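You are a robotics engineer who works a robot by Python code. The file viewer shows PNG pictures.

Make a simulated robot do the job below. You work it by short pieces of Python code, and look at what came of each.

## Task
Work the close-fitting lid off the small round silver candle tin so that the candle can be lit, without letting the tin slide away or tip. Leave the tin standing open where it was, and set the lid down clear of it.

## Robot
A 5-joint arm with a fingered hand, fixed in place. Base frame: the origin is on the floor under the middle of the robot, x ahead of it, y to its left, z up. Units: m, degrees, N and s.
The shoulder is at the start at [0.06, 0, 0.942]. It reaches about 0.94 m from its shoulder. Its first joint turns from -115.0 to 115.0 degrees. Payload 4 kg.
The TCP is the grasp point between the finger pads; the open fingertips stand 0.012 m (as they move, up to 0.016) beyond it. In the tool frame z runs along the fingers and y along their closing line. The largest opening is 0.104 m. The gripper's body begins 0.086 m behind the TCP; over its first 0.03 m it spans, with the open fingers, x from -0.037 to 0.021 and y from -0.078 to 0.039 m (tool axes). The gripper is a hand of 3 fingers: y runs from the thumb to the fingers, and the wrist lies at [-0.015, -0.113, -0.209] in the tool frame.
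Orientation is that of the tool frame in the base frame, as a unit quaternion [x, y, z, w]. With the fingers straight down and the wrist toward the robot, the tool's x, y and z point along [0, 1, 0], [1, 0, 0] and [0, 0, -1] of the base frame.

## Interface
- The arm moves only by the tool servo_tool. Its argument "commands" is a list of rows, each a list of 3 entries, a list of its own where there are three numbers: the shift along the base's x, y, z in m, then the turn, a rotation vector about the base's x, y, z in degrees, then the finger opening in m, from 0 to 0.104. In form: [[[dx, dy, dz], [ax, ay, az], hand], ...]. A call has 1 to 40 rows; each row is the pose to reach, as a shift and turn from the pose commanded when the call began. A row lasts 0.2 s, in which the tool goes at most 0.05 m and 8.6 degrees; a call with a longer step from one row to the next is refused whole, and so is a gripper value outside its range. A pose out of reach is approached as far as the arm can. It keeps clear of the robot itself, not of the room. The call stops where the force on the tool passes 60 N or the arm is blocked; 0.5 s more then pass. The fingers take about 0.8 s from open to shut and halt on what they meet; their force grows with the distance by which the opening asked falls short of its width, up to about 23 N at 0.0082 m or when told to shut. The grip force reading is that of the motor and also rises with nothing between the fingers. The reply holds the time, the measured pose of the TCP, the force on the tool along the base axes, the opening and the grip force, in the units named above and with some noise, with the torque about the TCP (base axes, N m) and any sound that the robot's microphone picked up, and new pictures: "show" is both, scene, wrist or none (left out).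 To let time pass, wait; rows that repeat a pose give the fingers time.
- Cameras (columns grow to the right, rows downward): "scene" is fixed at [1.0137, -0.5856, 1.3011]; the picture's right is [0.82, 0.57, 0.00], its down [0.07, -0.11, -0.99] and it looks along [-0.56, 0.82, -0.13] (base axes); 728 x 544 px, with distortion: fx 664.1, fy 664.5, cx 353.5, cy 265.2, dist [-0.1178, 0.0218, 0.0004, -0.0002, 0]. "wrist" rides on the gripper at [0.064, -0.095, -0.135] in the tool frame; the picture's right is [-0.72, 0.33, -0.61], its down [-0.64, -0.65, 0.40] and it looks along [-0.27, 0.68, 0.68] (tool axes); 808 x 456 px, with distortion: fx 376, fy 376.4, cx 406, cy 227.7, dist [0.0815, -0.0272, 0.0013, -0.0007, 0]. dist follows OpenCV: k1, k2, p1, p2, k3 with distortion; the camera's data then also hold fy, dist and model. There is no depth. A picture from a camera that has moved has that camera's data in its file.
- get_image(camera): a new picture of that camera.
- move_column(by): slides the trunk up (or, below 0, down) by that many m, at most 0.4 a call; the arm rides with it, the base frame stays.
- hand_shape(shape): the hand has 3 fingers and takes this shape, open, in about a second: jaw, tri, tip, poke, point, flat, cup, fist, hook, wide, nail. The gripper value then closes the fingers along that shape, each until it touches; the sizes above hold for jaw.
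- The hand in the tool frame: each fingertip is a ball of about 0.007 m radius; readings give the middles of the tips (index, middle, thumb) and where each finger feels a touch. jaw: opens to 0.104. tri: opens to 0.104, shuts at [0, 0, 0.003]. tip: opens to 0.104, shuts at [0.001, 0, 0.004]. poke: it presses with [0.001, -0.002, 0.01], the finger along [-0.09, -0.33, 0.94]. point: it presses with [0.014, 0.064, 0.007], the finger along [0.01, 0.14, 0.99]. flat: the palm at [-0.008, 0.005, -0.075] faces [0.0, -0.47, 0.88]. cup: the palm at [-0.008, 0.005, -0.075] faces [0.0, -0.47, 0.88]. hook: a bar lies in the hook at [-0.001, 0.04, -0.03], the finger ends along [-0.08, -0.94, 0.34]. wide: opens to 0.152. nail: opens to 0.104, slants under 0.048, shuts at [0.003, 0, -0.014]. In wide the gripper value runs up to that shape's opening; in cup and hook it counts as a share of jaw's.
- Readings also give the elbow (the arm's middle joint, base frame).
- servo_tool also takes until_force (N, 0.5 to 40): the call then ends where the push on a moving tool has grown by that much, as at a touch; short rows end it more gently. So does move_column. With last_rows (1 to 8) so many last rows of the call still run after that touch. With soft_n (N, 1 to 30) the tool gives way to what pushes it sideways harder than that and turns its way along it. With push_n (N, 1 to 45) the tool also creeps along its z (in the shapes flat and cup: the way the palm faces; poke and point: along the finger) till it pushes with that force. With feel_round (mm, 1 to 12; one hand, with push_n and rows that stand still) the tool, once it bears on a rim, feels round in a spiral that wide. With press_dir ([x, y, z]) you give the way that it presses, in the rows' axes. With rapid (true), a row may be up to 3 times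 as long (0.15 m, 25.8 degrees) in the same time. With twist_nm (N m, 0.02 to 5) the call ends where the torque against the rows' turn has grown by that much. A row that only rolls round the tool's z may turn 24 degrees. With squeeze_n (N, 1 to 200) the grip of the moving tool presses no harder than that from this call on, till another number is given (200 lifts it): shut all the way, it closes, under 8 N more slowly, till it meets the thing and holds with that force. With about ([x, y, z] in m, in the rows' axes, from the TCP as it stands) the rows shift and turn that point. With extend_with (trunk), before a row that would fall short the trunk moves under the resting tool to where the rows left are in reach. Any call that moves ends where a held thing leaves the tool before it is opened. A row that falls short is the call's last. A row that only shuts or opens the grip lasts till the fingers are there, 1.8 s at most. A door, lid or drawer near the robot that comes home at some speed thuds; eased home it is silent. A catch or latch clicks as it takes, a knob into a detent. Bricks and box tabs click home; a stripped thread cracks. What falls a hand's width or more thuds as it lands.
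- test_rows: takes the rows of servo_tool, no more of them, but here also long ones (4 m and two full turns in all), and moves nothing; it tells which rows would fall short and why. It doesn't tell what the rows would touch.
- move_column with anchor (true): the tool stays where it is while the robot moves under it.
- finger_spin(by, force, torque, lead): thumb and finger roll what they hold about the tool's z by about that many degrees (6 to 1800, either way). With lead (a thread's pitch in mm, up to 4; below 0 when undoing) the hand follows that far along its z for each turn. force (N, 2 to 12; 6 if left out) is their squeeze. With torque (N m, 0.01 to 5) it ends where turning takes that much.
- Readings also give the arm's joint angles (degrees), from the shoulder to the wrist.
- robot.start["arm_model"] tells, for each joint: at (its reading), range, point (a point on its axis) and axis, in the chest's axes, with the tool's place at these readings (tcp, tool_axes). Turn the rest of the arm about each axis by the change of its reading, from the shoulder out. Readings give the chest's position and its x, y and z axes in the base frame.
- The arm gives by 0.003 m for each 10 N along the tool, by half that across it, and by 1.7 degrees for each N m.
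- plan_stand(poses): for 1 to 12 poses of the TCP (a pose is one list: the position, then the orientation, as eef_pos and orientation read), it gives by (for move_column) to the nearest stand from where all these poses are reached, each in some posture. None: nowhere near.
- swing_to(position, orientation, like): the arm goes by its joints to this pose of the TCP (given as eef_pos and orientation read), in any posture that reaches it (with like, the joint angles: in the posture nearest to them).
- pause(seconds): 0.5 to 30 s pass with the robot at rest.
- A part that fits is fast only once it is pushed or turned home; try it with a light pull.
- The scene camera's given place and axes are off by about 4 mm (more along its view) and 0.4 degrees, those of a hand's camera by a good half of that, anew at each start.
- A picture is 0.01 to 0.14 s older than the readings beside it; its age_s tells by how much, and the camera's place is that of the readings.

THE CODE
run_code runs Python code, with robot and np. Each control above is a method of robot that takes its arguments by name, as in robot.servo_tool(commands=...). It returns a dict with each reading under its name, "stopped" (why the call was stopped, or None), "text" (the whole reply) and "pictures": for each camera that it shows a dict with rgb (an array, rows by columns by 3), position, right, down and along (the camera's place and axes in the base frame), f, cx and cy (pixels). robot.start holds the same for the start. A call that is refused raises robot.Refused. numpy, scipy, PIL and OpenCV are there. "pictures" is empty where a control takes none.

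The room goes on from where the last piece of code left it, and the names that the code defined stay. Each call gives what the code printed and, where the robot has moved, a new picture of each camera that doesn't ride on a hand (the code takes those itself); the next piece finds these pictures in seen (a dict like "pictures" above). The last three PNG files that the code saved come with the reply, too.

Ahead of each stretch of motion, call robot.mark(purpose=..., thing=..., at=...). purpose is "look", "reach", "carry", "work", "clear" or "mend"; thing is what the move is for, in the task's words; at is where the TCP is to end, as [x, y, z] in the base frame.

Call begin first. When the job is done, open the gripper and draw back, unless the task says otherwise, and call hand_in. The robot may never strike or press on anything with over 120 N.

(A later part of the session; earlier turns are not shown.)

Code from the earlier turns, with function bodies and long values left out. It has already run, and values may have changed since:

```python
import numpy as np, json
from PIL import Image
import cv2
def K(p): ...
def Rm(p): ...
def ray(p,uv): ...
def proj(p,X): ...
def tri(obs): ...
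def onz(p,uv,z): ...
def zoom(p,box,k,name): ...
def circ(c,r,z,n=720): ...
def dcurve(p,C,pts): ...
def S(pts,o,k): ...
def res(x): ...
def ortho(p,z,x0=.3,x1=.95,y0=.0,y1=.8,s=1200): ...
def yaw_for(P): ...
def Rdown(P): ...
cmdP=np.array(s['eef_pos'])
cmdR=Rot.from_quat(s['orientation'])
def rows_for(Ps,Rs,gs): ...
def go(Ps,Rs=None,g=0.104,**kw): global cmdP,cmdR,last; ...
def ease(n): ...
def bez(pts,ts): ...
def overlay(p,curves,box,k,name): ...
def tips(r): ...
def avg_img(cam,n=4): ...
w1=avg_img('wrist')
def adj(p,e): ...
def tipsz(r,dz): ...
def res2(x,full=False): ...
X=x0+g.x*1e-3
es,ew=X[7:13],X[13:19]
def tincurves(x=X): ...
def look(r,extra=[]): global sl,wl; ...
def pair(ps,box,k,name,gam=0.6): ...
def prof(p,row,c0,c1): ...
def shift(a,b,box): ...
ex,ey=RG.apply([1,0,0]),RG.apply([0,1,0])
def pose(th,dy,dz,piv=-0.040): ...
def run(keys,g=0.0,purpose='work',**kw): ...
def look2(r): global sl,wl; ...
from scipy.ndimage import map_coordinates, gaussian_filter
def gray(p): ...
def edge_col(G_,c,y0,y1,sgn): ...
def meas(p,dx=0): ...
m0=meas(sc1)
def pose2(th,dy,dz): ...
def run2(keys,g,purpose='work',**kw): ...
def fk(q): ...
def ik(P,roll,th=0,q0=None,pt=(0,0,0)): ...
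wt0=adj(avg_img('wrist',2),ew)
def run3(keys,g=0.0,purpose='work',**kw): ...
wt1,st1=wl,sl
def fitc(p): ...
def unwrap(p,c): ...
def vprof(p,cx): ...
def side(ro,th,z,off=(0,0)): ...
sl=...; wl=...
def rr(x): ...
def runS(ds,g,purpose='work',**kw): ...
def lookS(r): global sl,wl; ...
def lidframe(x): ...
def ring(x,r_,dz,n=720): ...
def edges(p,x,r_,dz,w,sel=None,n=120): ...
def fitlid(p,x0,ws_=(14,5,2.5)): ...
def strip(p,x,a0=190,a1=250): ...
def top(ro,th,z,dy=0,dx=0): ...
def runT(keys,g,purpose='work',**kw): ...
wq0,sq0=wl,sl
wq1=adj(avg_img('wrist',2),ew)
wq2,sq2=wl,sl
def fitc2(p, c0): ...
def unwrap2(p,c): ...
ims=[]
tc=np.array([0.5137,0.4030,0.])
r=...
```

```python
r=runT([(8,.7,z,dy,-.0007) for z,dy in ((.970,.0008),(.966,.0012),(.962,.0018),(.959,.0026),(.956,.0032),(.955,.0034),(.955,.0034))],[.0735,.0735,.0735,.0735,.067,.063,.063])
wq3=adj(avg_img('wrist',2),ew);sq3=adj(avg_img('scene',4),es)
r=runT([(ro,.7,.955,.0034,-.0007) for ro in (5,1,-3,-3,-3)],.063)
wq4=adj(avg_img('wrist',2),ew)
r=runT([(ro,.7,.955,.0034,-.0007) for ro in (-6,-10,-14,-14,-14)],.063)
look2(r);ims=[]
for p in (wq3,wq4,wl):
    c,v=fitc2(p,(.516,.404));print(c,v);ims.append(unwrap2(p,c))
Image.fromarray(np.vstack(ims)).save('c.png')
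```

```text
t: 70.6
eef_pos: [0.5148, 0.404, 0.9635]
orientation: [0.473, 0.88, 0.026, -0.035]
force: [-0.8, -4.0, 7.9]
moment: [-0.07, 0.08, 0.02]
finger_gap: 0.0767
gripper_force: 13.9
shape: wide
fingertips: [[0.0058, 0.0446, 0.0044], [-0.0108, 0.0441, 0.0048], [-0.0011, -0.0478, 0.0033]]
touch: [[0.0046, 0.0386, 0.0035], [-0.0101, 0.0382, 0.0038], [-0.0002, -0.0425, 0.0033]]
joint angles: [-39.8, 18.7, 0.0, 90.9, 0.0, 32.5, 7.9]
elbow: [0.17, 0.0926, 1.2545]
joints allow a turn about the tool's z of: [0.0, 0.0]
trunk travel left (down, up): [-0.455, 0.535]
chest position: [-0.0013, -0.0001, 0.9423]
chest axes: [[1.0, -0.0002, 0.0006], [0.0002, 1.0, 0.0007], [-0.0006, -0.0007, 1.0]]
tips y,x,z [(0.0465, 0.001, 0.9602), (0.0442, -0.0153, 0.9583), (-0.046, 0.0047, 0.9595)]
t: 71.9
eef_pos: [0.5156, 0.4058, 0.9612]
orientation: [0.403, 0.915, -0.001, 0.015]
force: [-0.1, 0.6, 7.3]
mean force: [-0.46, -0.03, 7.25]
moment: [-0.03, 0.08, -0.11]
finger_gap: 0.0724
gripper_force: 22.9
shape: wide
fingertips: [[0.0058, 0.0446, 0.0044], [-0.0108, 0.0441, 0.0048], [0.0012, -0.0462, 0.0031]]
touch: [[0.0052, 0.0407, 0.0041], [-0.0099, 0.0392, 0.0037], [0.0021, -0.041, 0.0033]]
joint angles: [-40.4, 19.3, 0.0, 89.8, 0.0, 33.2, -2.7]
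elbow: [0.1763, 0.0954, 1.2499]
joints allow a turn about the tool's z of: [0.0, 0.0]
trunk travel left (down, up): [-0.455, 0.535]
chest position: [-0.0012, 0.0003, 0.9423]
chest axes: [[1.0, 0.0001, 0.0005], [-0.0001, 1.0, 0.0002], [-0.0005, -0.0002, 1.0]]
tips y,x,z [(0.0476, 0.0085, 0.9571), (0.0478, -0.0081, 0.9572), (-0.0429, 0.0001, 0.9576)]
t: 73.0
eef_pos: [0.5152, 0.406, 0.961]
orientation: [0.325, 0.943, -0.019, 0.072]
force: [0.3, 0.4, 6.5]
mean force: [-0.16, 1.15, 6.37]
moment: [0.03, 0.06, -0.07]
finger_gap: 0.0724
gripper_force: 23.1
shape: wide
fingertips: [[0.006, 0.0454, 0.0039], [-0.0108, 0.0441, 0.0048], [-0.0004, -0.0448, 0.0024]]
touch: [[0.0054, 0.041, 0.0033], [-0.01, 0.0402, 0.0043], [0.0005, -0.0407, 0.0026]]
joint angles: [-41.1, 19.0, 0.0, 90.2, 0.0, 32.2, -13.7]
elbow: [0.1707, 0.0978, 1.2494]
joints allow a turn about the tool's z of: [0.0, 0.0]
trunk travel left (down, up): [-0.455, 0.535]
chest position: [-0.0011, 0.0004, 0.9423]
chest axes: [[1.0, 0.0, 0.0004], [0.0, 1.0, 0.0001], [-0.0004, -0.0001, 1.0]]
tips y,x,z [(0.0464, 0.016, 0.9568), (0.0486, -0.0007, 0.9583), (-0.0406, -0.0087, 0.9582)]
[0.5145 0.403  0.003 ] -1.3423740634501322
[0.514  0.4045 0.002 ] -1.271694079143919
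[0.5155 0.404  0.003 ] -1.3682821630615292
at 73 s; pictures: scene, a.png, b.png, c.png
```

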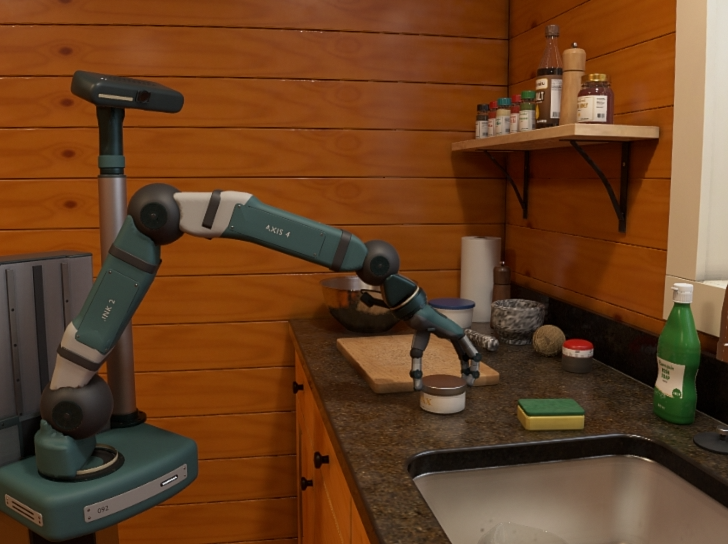

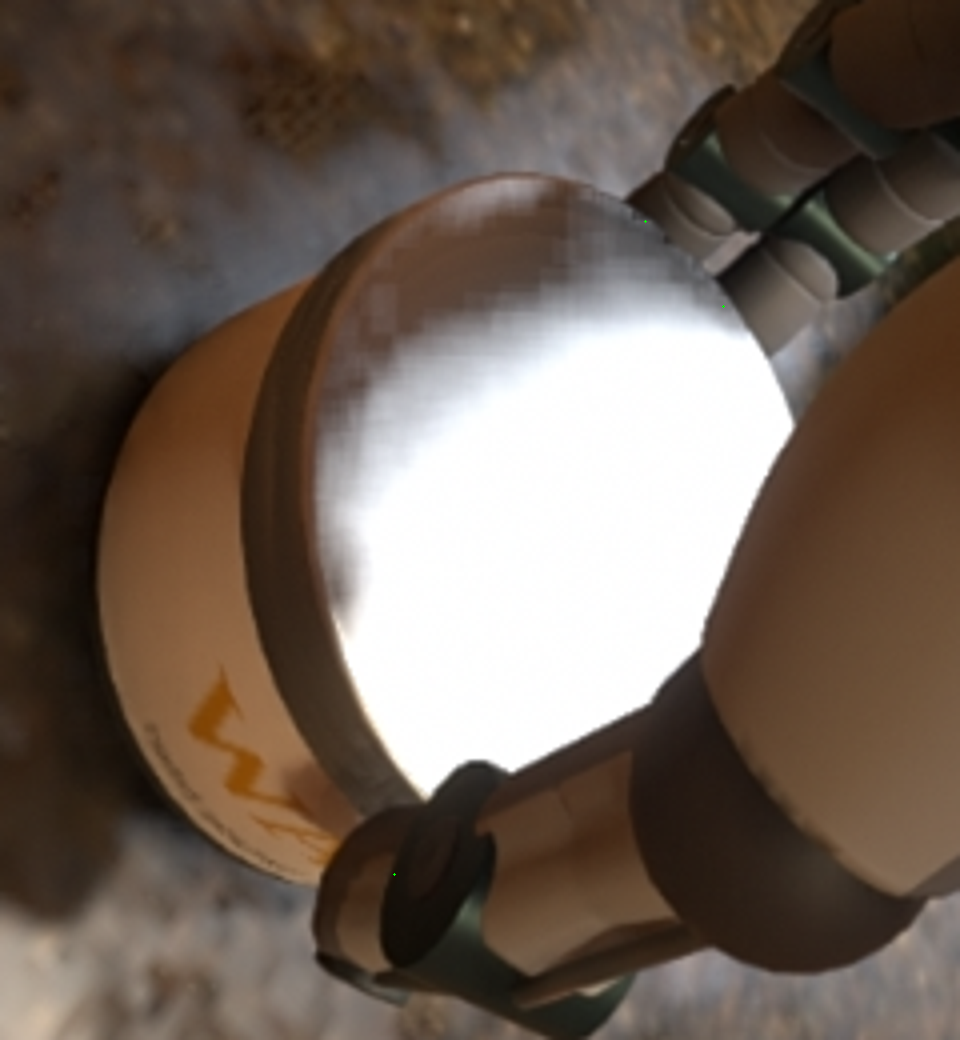

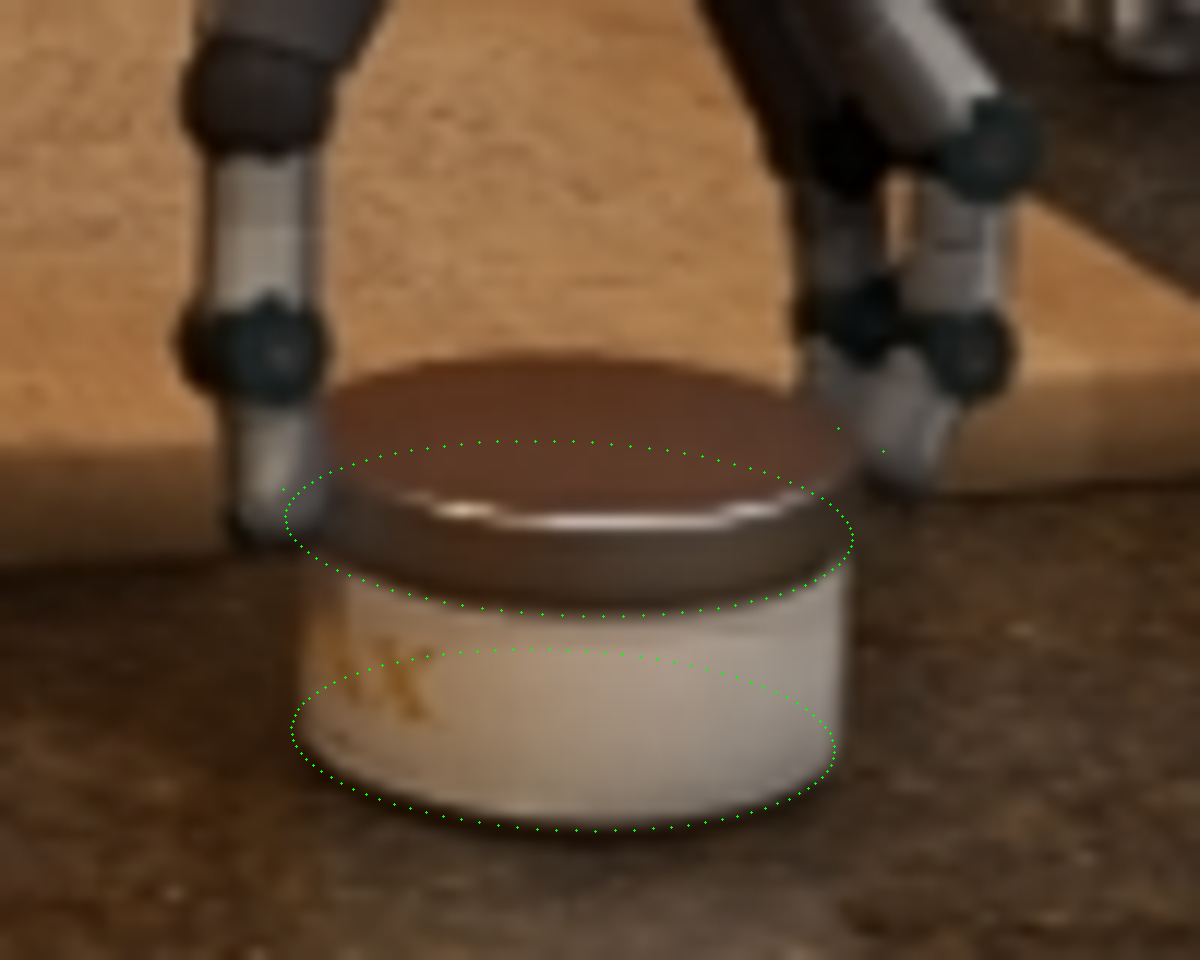

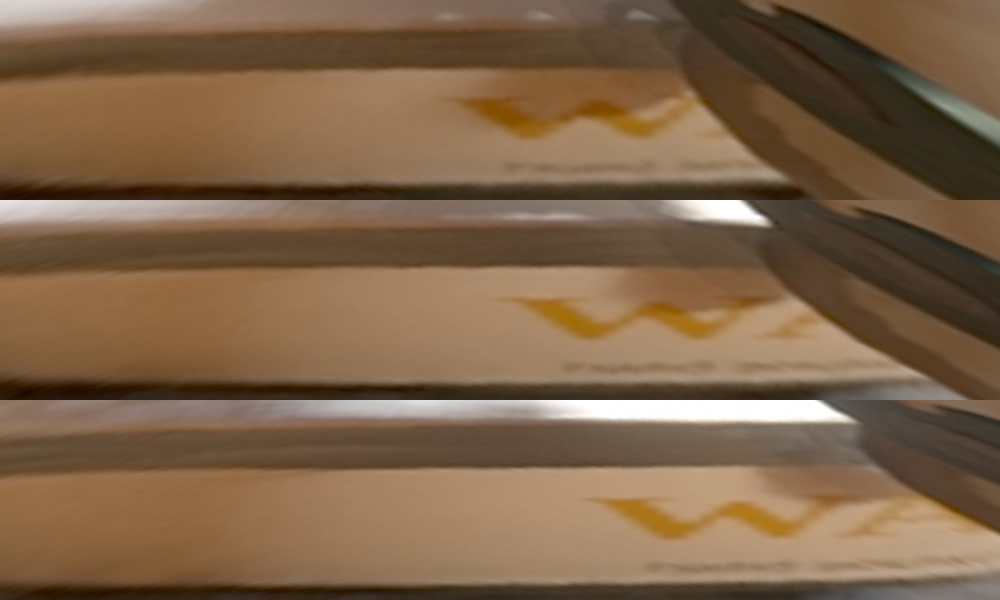

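```python
r=runT([(-12,.7,.959,.003,-.0007),(-7,.7,.961,.002,-.0007),(-2,.7,.9625,.0012,-.0007),(0,.7,.9635,.001,-.0007),(0,.7,.9635,.001,-.0007),(0,.7,.9635,.001,-.0007)],.063)
look2(r);print((m0-meas(sl,0))*1.75)
```

```text
t: 74.5
eef_pos: [0.5145, 0.4044, 0.9672]
orientation: [0.422, 0.906, 0.006, 0.001]
force: [1.0, -0.1, -0.5]
mean force: [-0.28, 0.07, -1.2]
moment: [-0.02, -0.04, -0.04]
finger_gap: 0.0752
gripper_force: 23.7
shape: wide
fingertips: [[0.0059, 0.0447, 0.0043], [-0.0108, 0.0441, 0.0048], [-0.001, -0.0456, 0.0032]]
touch: [[0.0063, 0.0412, 0.0039], [-0.0105, 0.0399, 0.0039], [-0.0001, -0.0414, 0.0037]]
joint angles: [-40.2, 18.6, 0.0, 89.9, 0.0, 33.8, 0.2]
elbow: [0.1713, 0.0892, 1.251]
joints allow a turn about the tool's z of: [0.0, 0.0]
trunk travel left (down, up): [-0.455, 0.535]
chest position: [-0.0007, 0.0006, 0.9409]
chest axes: [[1.0, 0.0, -0.0002], [0.0, 1.0, -0.0003], [0.0002, 0.0003, 1.0]]
tips y,x,z [(0.0463, 0.0065, 0.9634), (0.0457, -0.0102, 0.9629), (-0.044, -0.0004, 0.9635)]
[[4.2875 4.025  3.6458 3.7042 4.2292 3.5583 3.5583]
 [3.7042 4.1125 3.9375 3.7917 4.4333 4.4333 4.4625]
 [3.5583 3.8792 3.9375 4.7542 4.8708 4.6958 4.5792]]
at 75 s; pictures: scene, a.png, b.png
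```

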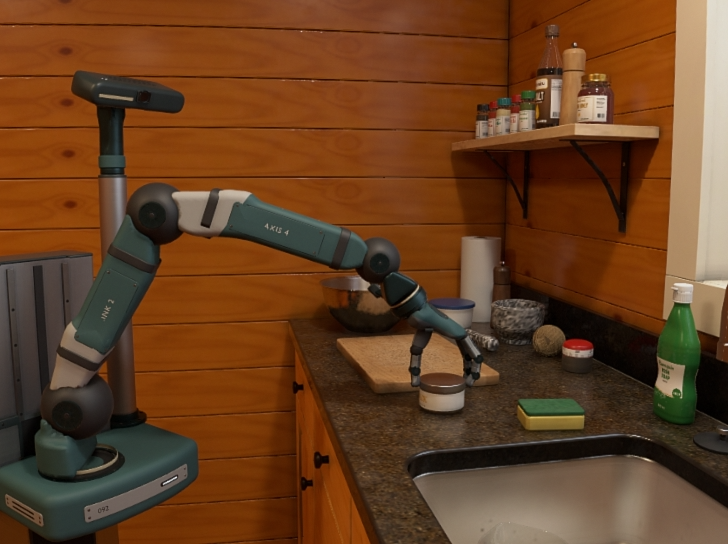

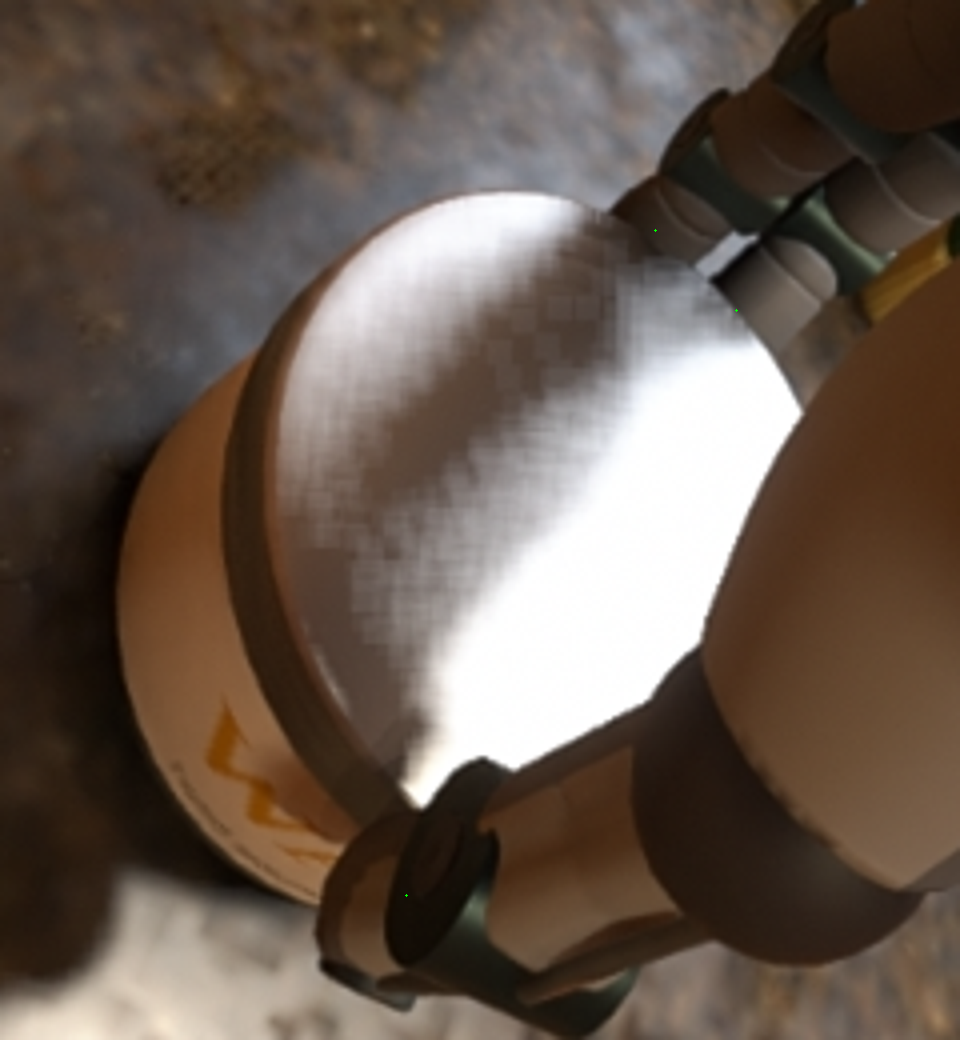

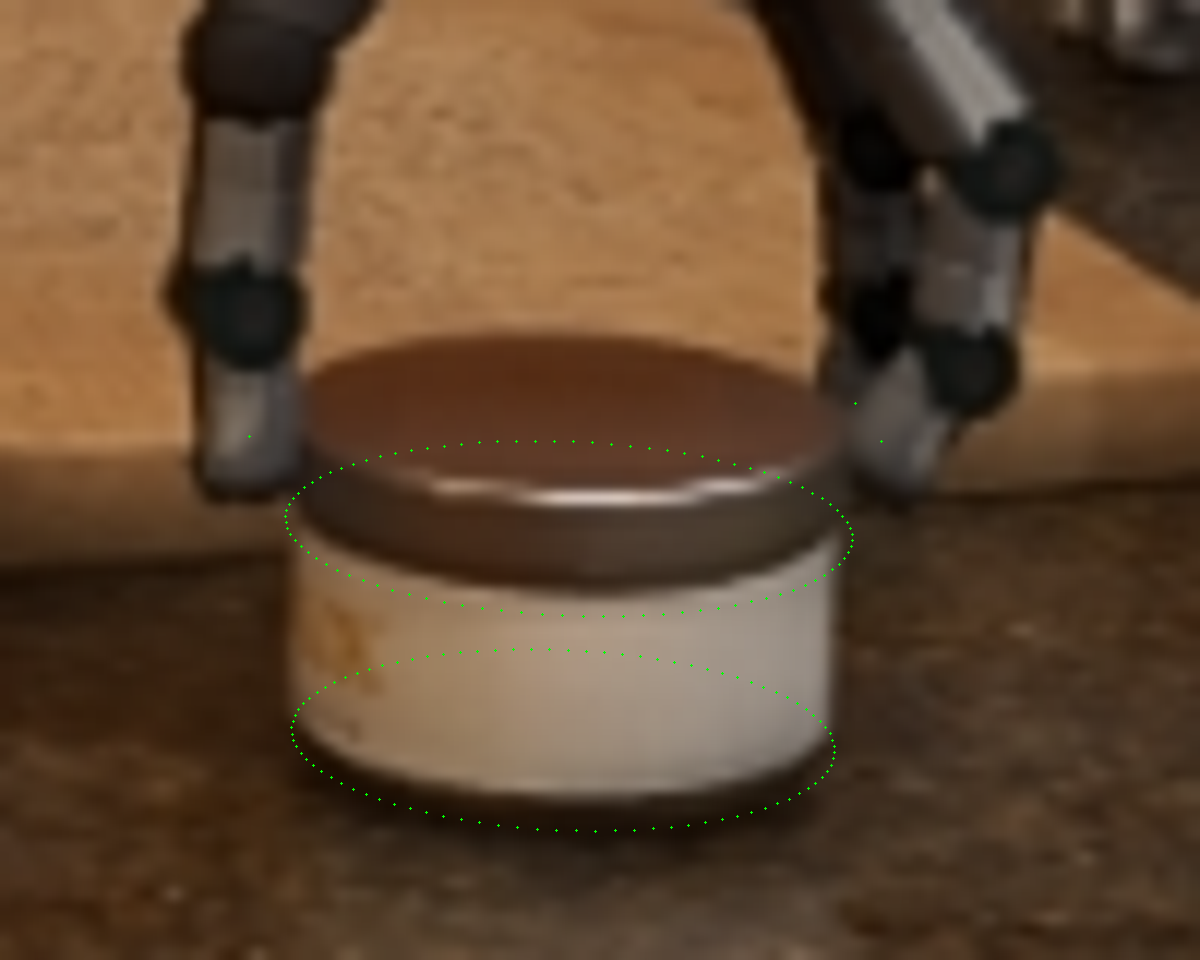

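```python
keys=[]
pat=[2.5,5,2.5,0,-2.5,-5,-2.5,0]
pat=[4,5,0,-4,-5,0]
n=30
for i in range(n):
    z=.959+.005*max(0,(i-8)/(n-9))
    keys.append((0,.7+pat[i%6],z,.001,-.0007))
keys+=[(0,.7,.9645,.001,-.0007)]*3
r=runT(keys,.063)
look2(r);print((m0-meas(sl,0))*1.75)
```

```text
t: 81.2
eef_pos: [0.514, 0.4044, 0.9675]
orientation: [0.421, 0.907, 0.006, 0.002]
force: [0.1, 0.4, -1.6]
mean force: [-0.11, -0.48, -0.73]
moment: [0.0, -0.01, -0.02]
finger_gap: 0.0751
gripper_force: 22.8
shape: wide
fingertips: [[0.0059, 0.0447, 0.0043], [-0.0108, 0.0441, 0.0048], [-0.0002, -0.0463, 0.0022]]
touch: [[0.0061, 0.0401, 0.0039], [-0.0097, 0.0388, 0.0042], [0.0012, -0.0408, 0.0039]]
joint angles: [-40.3, 18.6, 0.0, 90.0, 0.0, 33.7, 0.1]
elbow: [0.168, 0.0959, 1.2508]
joints allow a turn about the tool's z of: [0.0, 0.0]
trunk travel left (down, up): [-0.455, 0.535]
chest position: [-0.0008, 0.0006, 0.9409]
chest axes: [[1.0, 0.0, 0.0], [0.0, 1.0, -0.0002], [0.0, 0.0002, 1.0]]
tips y,x,z [(0.0459, 0.0069, 0.9638), (0.0453, -0.0098, 0.9632), (-0.0451, 0.0006, 0.9647)]
[[4.9583 4.8417 4.4042 4.6375 4.7833 4.1417 3.9083]
 [4.1125 5.0167 5.2208 5.1917 5.075  5.6    5.95  ]
 [4.0833 4.5792 5.2208 5.25   6.0958 6.0083 5.775 ]]
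at 81 s; pictures: scene, a.png, b.png
```

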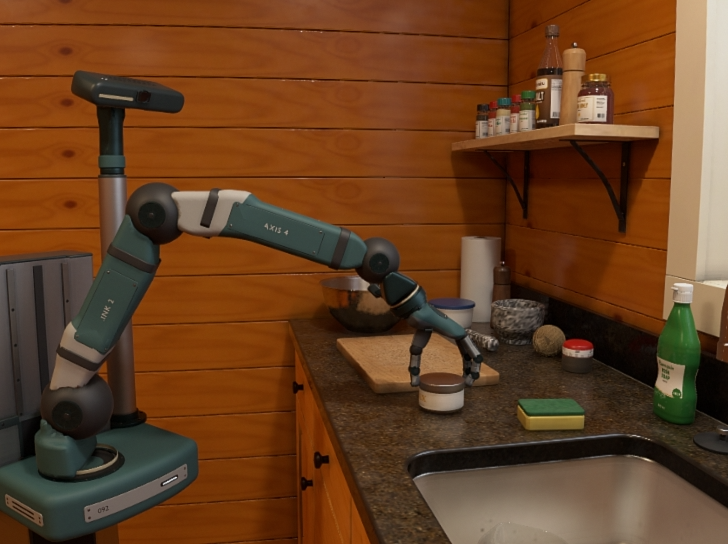

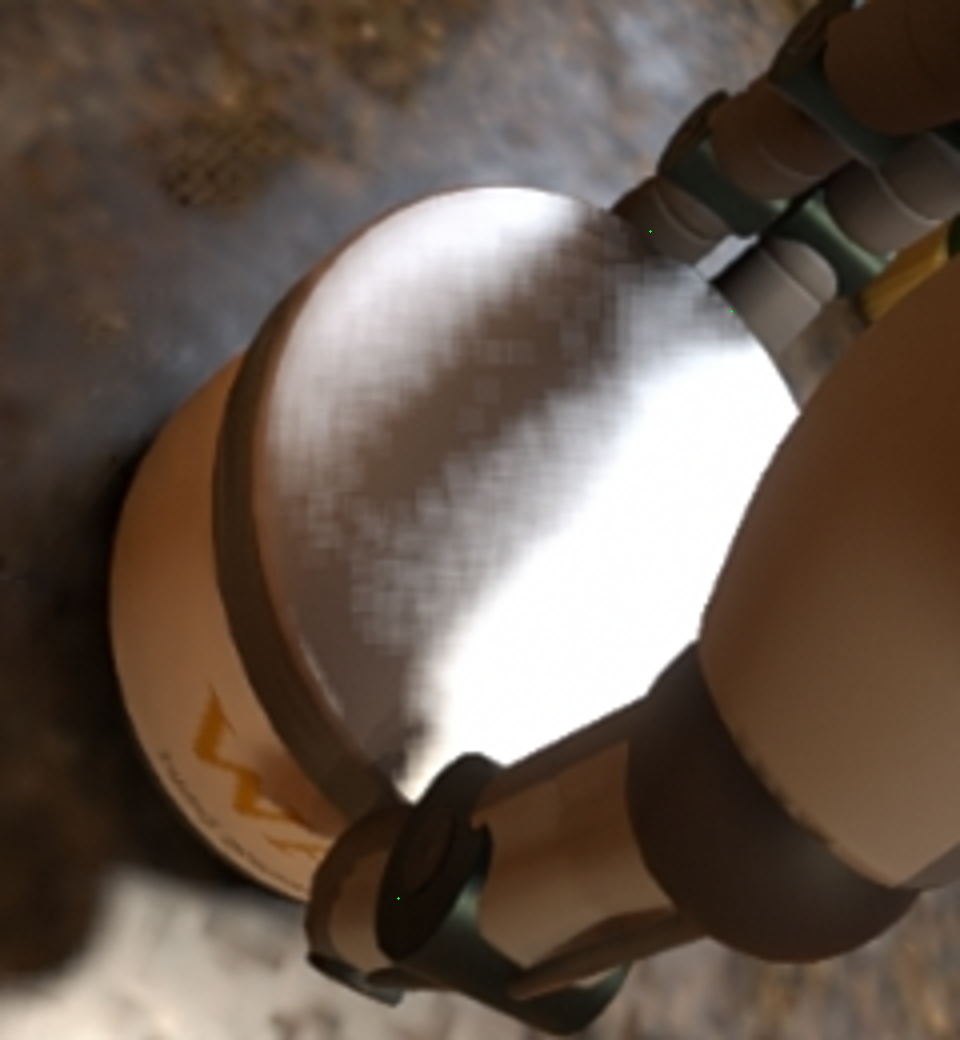

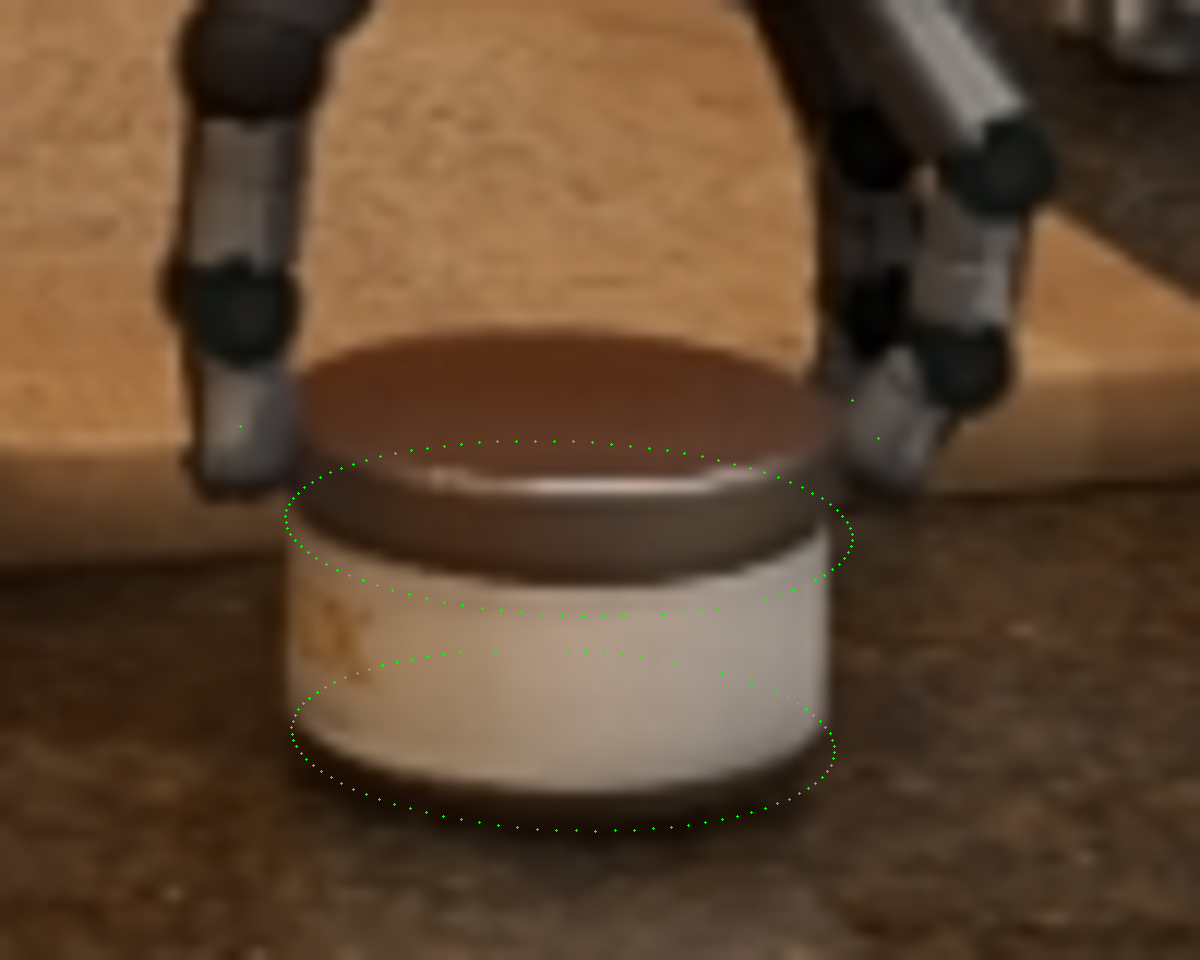

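```python
r=runT([(0,.7,.9615,.0015,-.0007),(0,.7,.9592,.002,-.0007),(0,.7,.9592,.002,-.0007),(0,-4,.960,.002,-.0007),(0,-10,.961,.0025,-.0007),(0,-14,.9625,.003,-.0007),(0,-14,.9625,.003,-.0007),(0,-14,.9625,.003,-.0007)],[.063,.063,.098,.098,.098,.098,.081,.081],purpose='mend')
look2(r);c,v=fitc2(wl,(.516,.404));print(c,(c[:2]-tc[:2])@ey[:2],(c[:2]-tc[:2])@ex[:2]);print((m0-meas(sl,0))*1.75)
```

```text
t: 85.1
eef_pos: [0.5173, 0.405, 0.9667]
orientation: [0.419, 0.9, -0.111, -0.052]
force: [0.1, 0.4, 3.8]
mean force: [0.37, 0.5, 4.04]
moment: [-0.13, 0.1, -0.05]
finger_gap: 0.0567
gripper_force: 3.2
shape: wide
fingertips: [[0.0063, 0.0378, 0.0048], [-0.0117, 0.0372, 0.0031], [0.0002, -0.0325, 0.0029]]
touch: [[0.0051, 0.0327, 0.001], [-0.0093, 0.0319, 0.0009], [-0.0009, -0.0346, 0.0111]]
joint angles: [-40.2, 28.7, 0.0, 71.2, 0.0, 57.2, 0.1]
elbow: [0.2091, 0.1254, 1.2218]
joints allow a turn about the tool's z of: [0.0, 0.0]
trunk travel left (down, up): [-0.455, 0.535]
chest position: [-0.0009, 0.0005, 0.9409]
chest axes: [[1.0, 0.0, 0.0001], [0.0, 1.0, -0.0001], [-0.0001, 0.0001, 1.0]]
tips y,x,z [(0.0395, 0.0055, 0.9529), (0.0394, -0.0125, 0.9546), (-0.0282, -0.0006, 0.9718)]
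[0.5135 0.403  0.003 ] -0.00015309392193658714 0.00012869440961465792
[[-4.3167 -1.225   4.4042  5.0458  5.95    5.3958  4.1417]
 [-0.8458  0.35    2.0417  3.5875  6.1833  7.6708  7.5542]
 [ 0.5833  1.3417  2.275   4.4042  6.5042  6.4167  4.3167]]
at 85 s; pictures: scene, a.png, b.png
```

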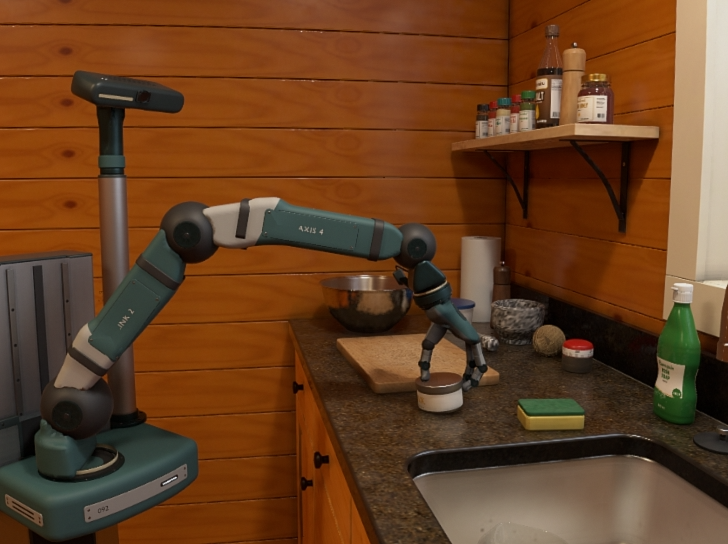

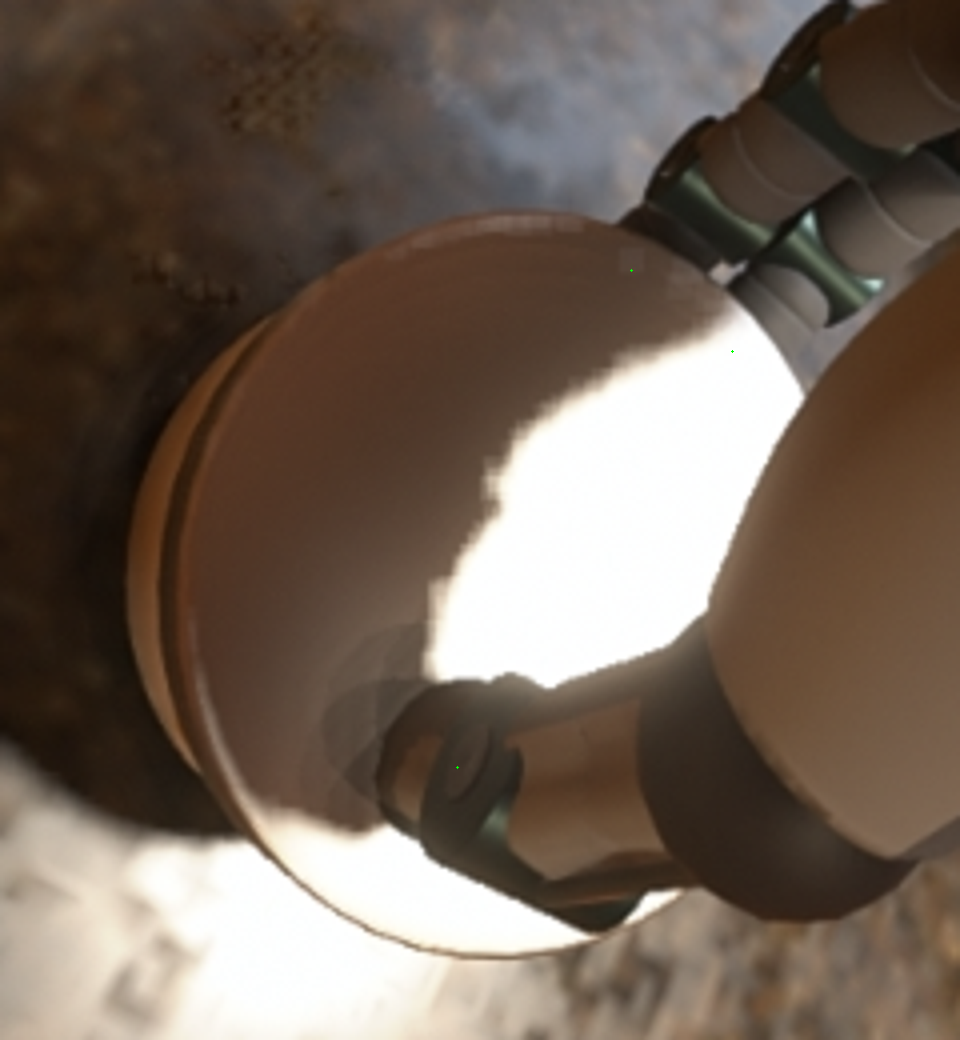

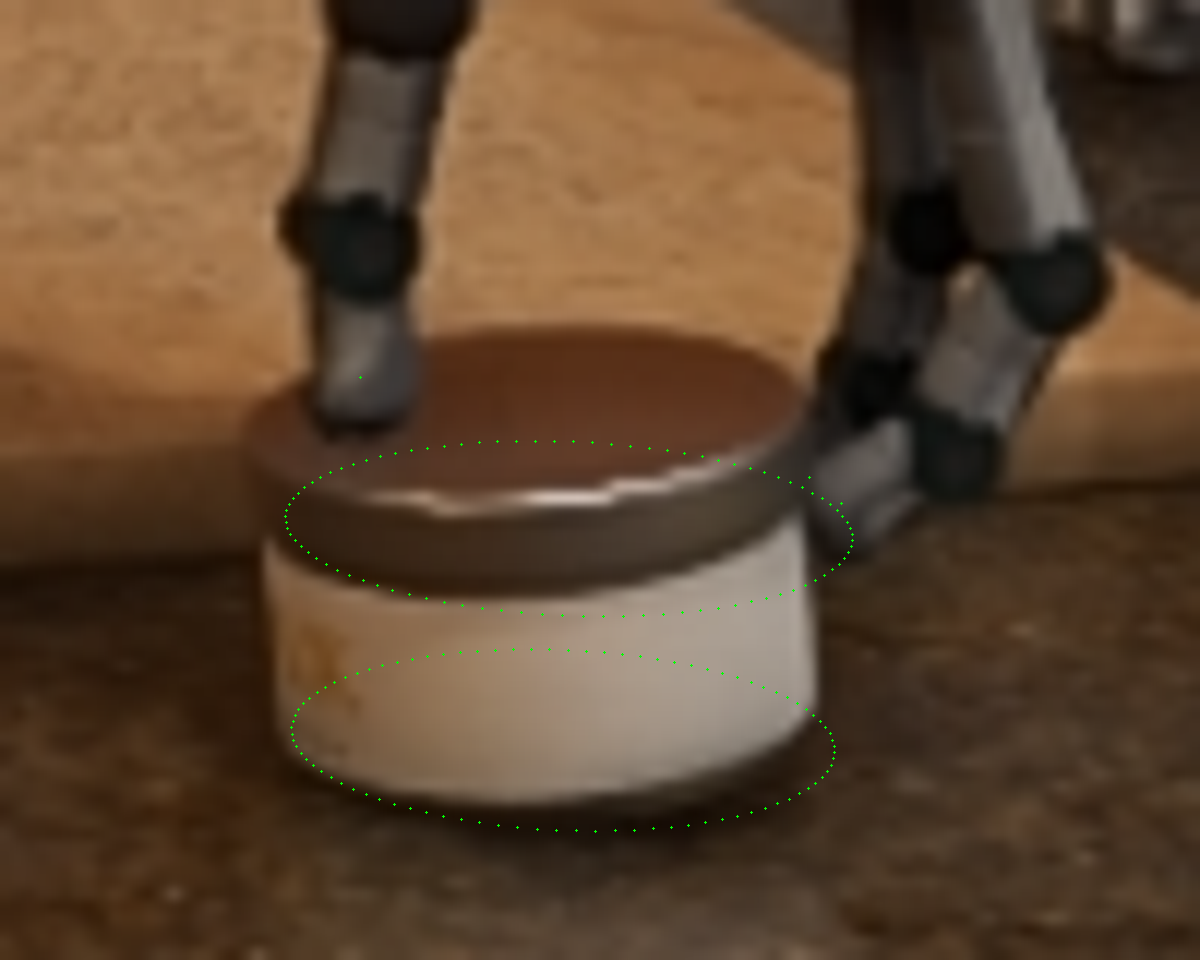

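```python
B=cmdP.copy(); RB=cmdR; A2=B+RB.apply([0,-0.0325,0.003])
r=run2([(0.3,.0008,-.003),(0.8,.002,-.006),(1.3,.0033,-.009),(1.8,.0046,-.0115),(1.8,.0046,-.0115),(1.8,.0046,-.0115)],g=.081)
look2(r);print((m0-meas(sl,-1))*1.75)
```

```text
t: 86.2
eef_pos: [0.5187, 0.4069, 0.9637]
orientation: [0.419, 0.9, -0.111, -0.052]
force: [0.2, 1.1, 0.0]
moment: [0.02, -0.02, -0.03]
finger_gap: 0.0851
gripper_force: 0.0
shape: wide
fingertips: [[0.0058, 0.0472, 0.0039], [-0.0117, 0.0474, 0.0039], [-0.0003, -0.0539, 0.0018]]
joint angles: [-40.2, 29.2, 0.0, 70.8, 0.0, 57.1, 0.1]
elbow: [0.2112, 0.1275, 1.2196]
joints allow a turn about the tool's z of: [0.0, 0.0]
trunk travel left (down, up): [-0.455, 0.535]
chest position: [-0.0009, 0.0005, 0.9407]
chest axes: [[1.0, 0.0, 0.0002], [0.0, 1.0, 0.0], [-0.0002, 0.0, 1.0]]
stopped in row 4: the held thing left the tool; the commanded pose is now the measured one
F(y,x,z) 0.86 0.71 0.0 Mx -0.028 My 0.002
tips y,z [(0.049, 0.9484), (0.0492, 0.9484), (-0.0485, 0.9751)]
[[ 0.7875 -0.1458 -1.6333 -1.8958 -2.9167 -4.1125 -0.2625]
 [-3.7042 -3.2667 -3.0042 -1.7792 -0.35    1.4     2.2458]
 [-4.8125 -4.3458 -3.2667 -1.7792 -0.2333  2.0708 -1.6625]]
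at 86 s; pictures: scene, a.png, b.png
```

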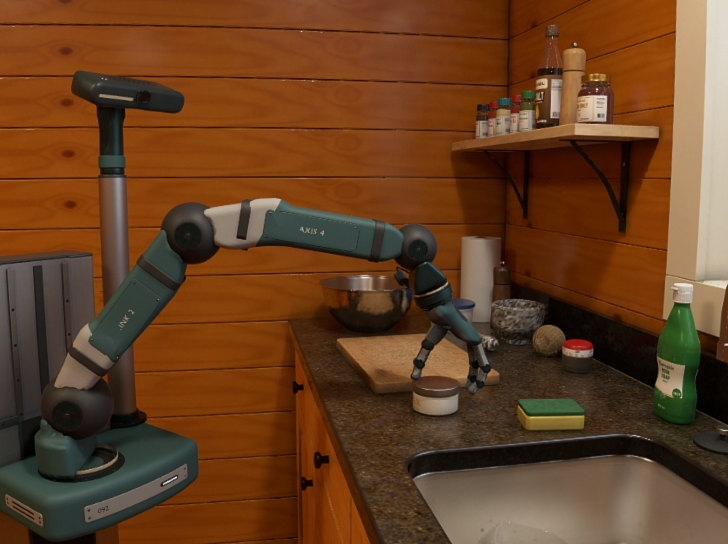

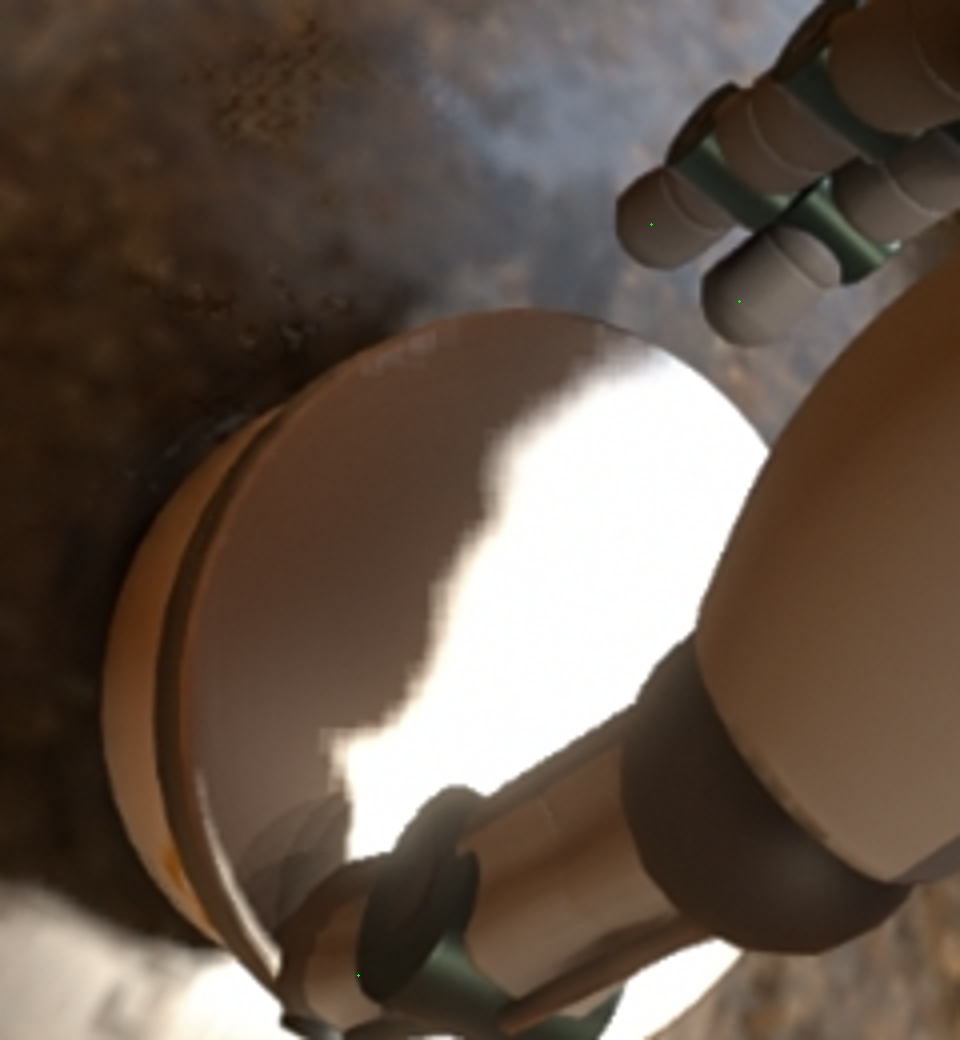

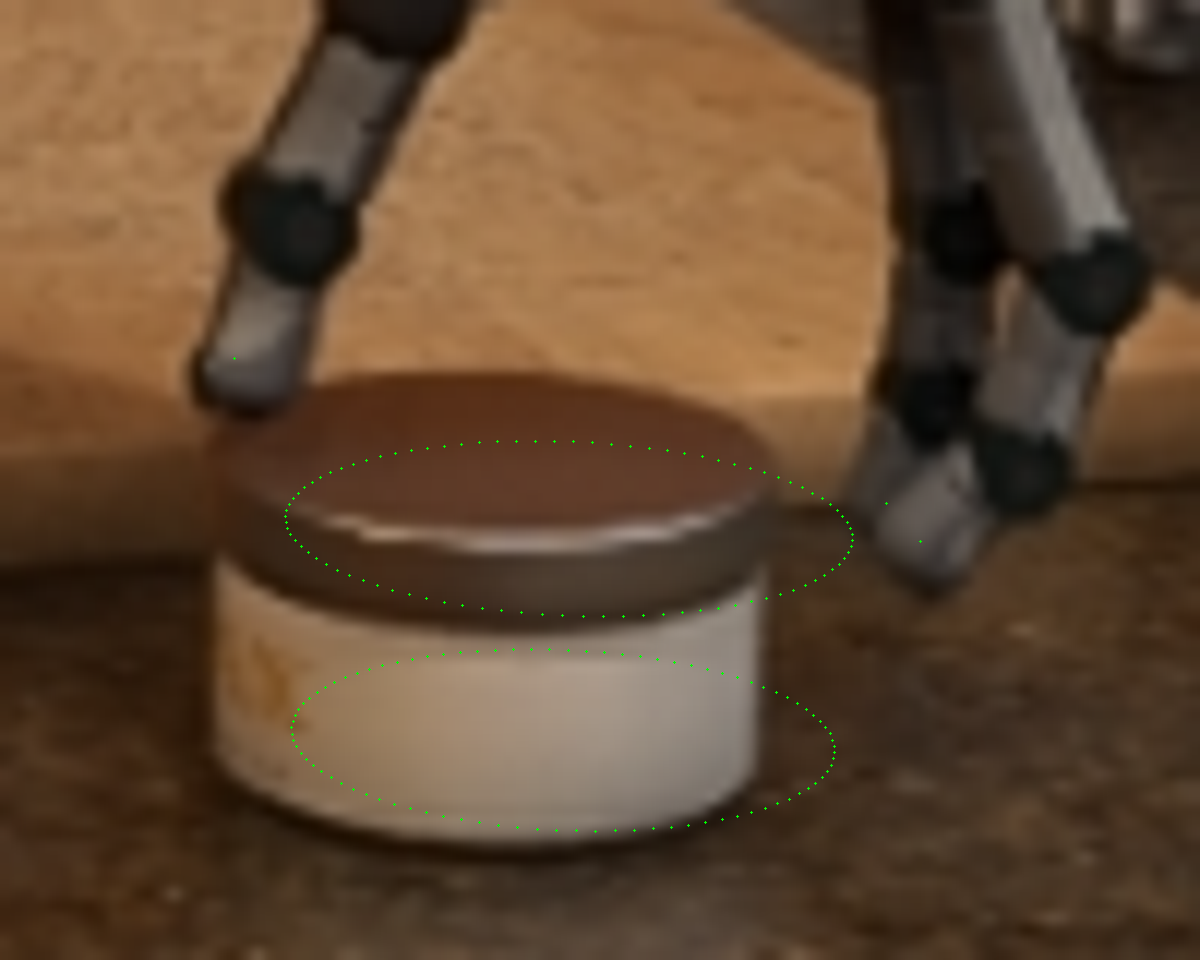

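```python
c,v=fitc2(wl,(.510,.391));print(c,v)
tc=np.array([X[0],X[1],0.])+(-0.0126)*ey+(-0.0043)*ex; print(tc)
r=runT([(0,-15,.963,.0115,0),(0,-16,.9635,.0095,0),(0,-16,.9635,.009,0),(0,-16,.960,.009,0),(0,-16,.957,.009,0),(0,-16,.9555,.0092,0),(0,-16,.9555,.0092,0),(0,-16,.9555,.0092,0)],[.08,.072,.072,.072,.072,.072,.072,.072],purpose='mend')
look2(r)
```

```text
[0.5095 0.391  0.003 ] -1.185173621006144
[0.51   0.3912 0.    ]
t: 88.2
eef_pos: [0.5177, 0.399, 0.9598]
orientation: [0.422, 0.896, -0.123, -0.059]
force: [0.6, 0.2, 2.0]
mean force: [0.34, 0.21, 2.06]
moment: [-0.04, 0.05, -0.02]
finger_gap: 0.0729
gripper_force: 0.0
shape: wide
fingertips: [[0.0066, 0.0434, 0.0041], [-0.0108, 0.0428, 0.0045], [0.0, -0.0447, 0.0025]]
touch: [-, -, [-0.0006, -0.0417, 0.0092]]
joint angles: [-39.7, 29.2, 0.0, 71.1, 0.0, 58.3, 0.2]
elbow: [0.2133, 0.1261, 1.2205]
joints allow a turn about the tool's z of: [0.0, 0.0]
trunk travel left (down, up): [-0.455, 0.535]
chest position: [-0.0008, 0.0005, 0.9409]
chest axes: [[1.0, 0.0, 0.0001], [0.0, 1.0, -0.0001], [-0.0001, 0.0001, 1.0]]
tips y,x,z [(0.0517, 0.0073, 0.9441), (0.0508, -0.0101, 0.9439), (-0.0328, 0.0014, 0.9695)]
at 88 s; pictures: scene, a.png, b.png
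```

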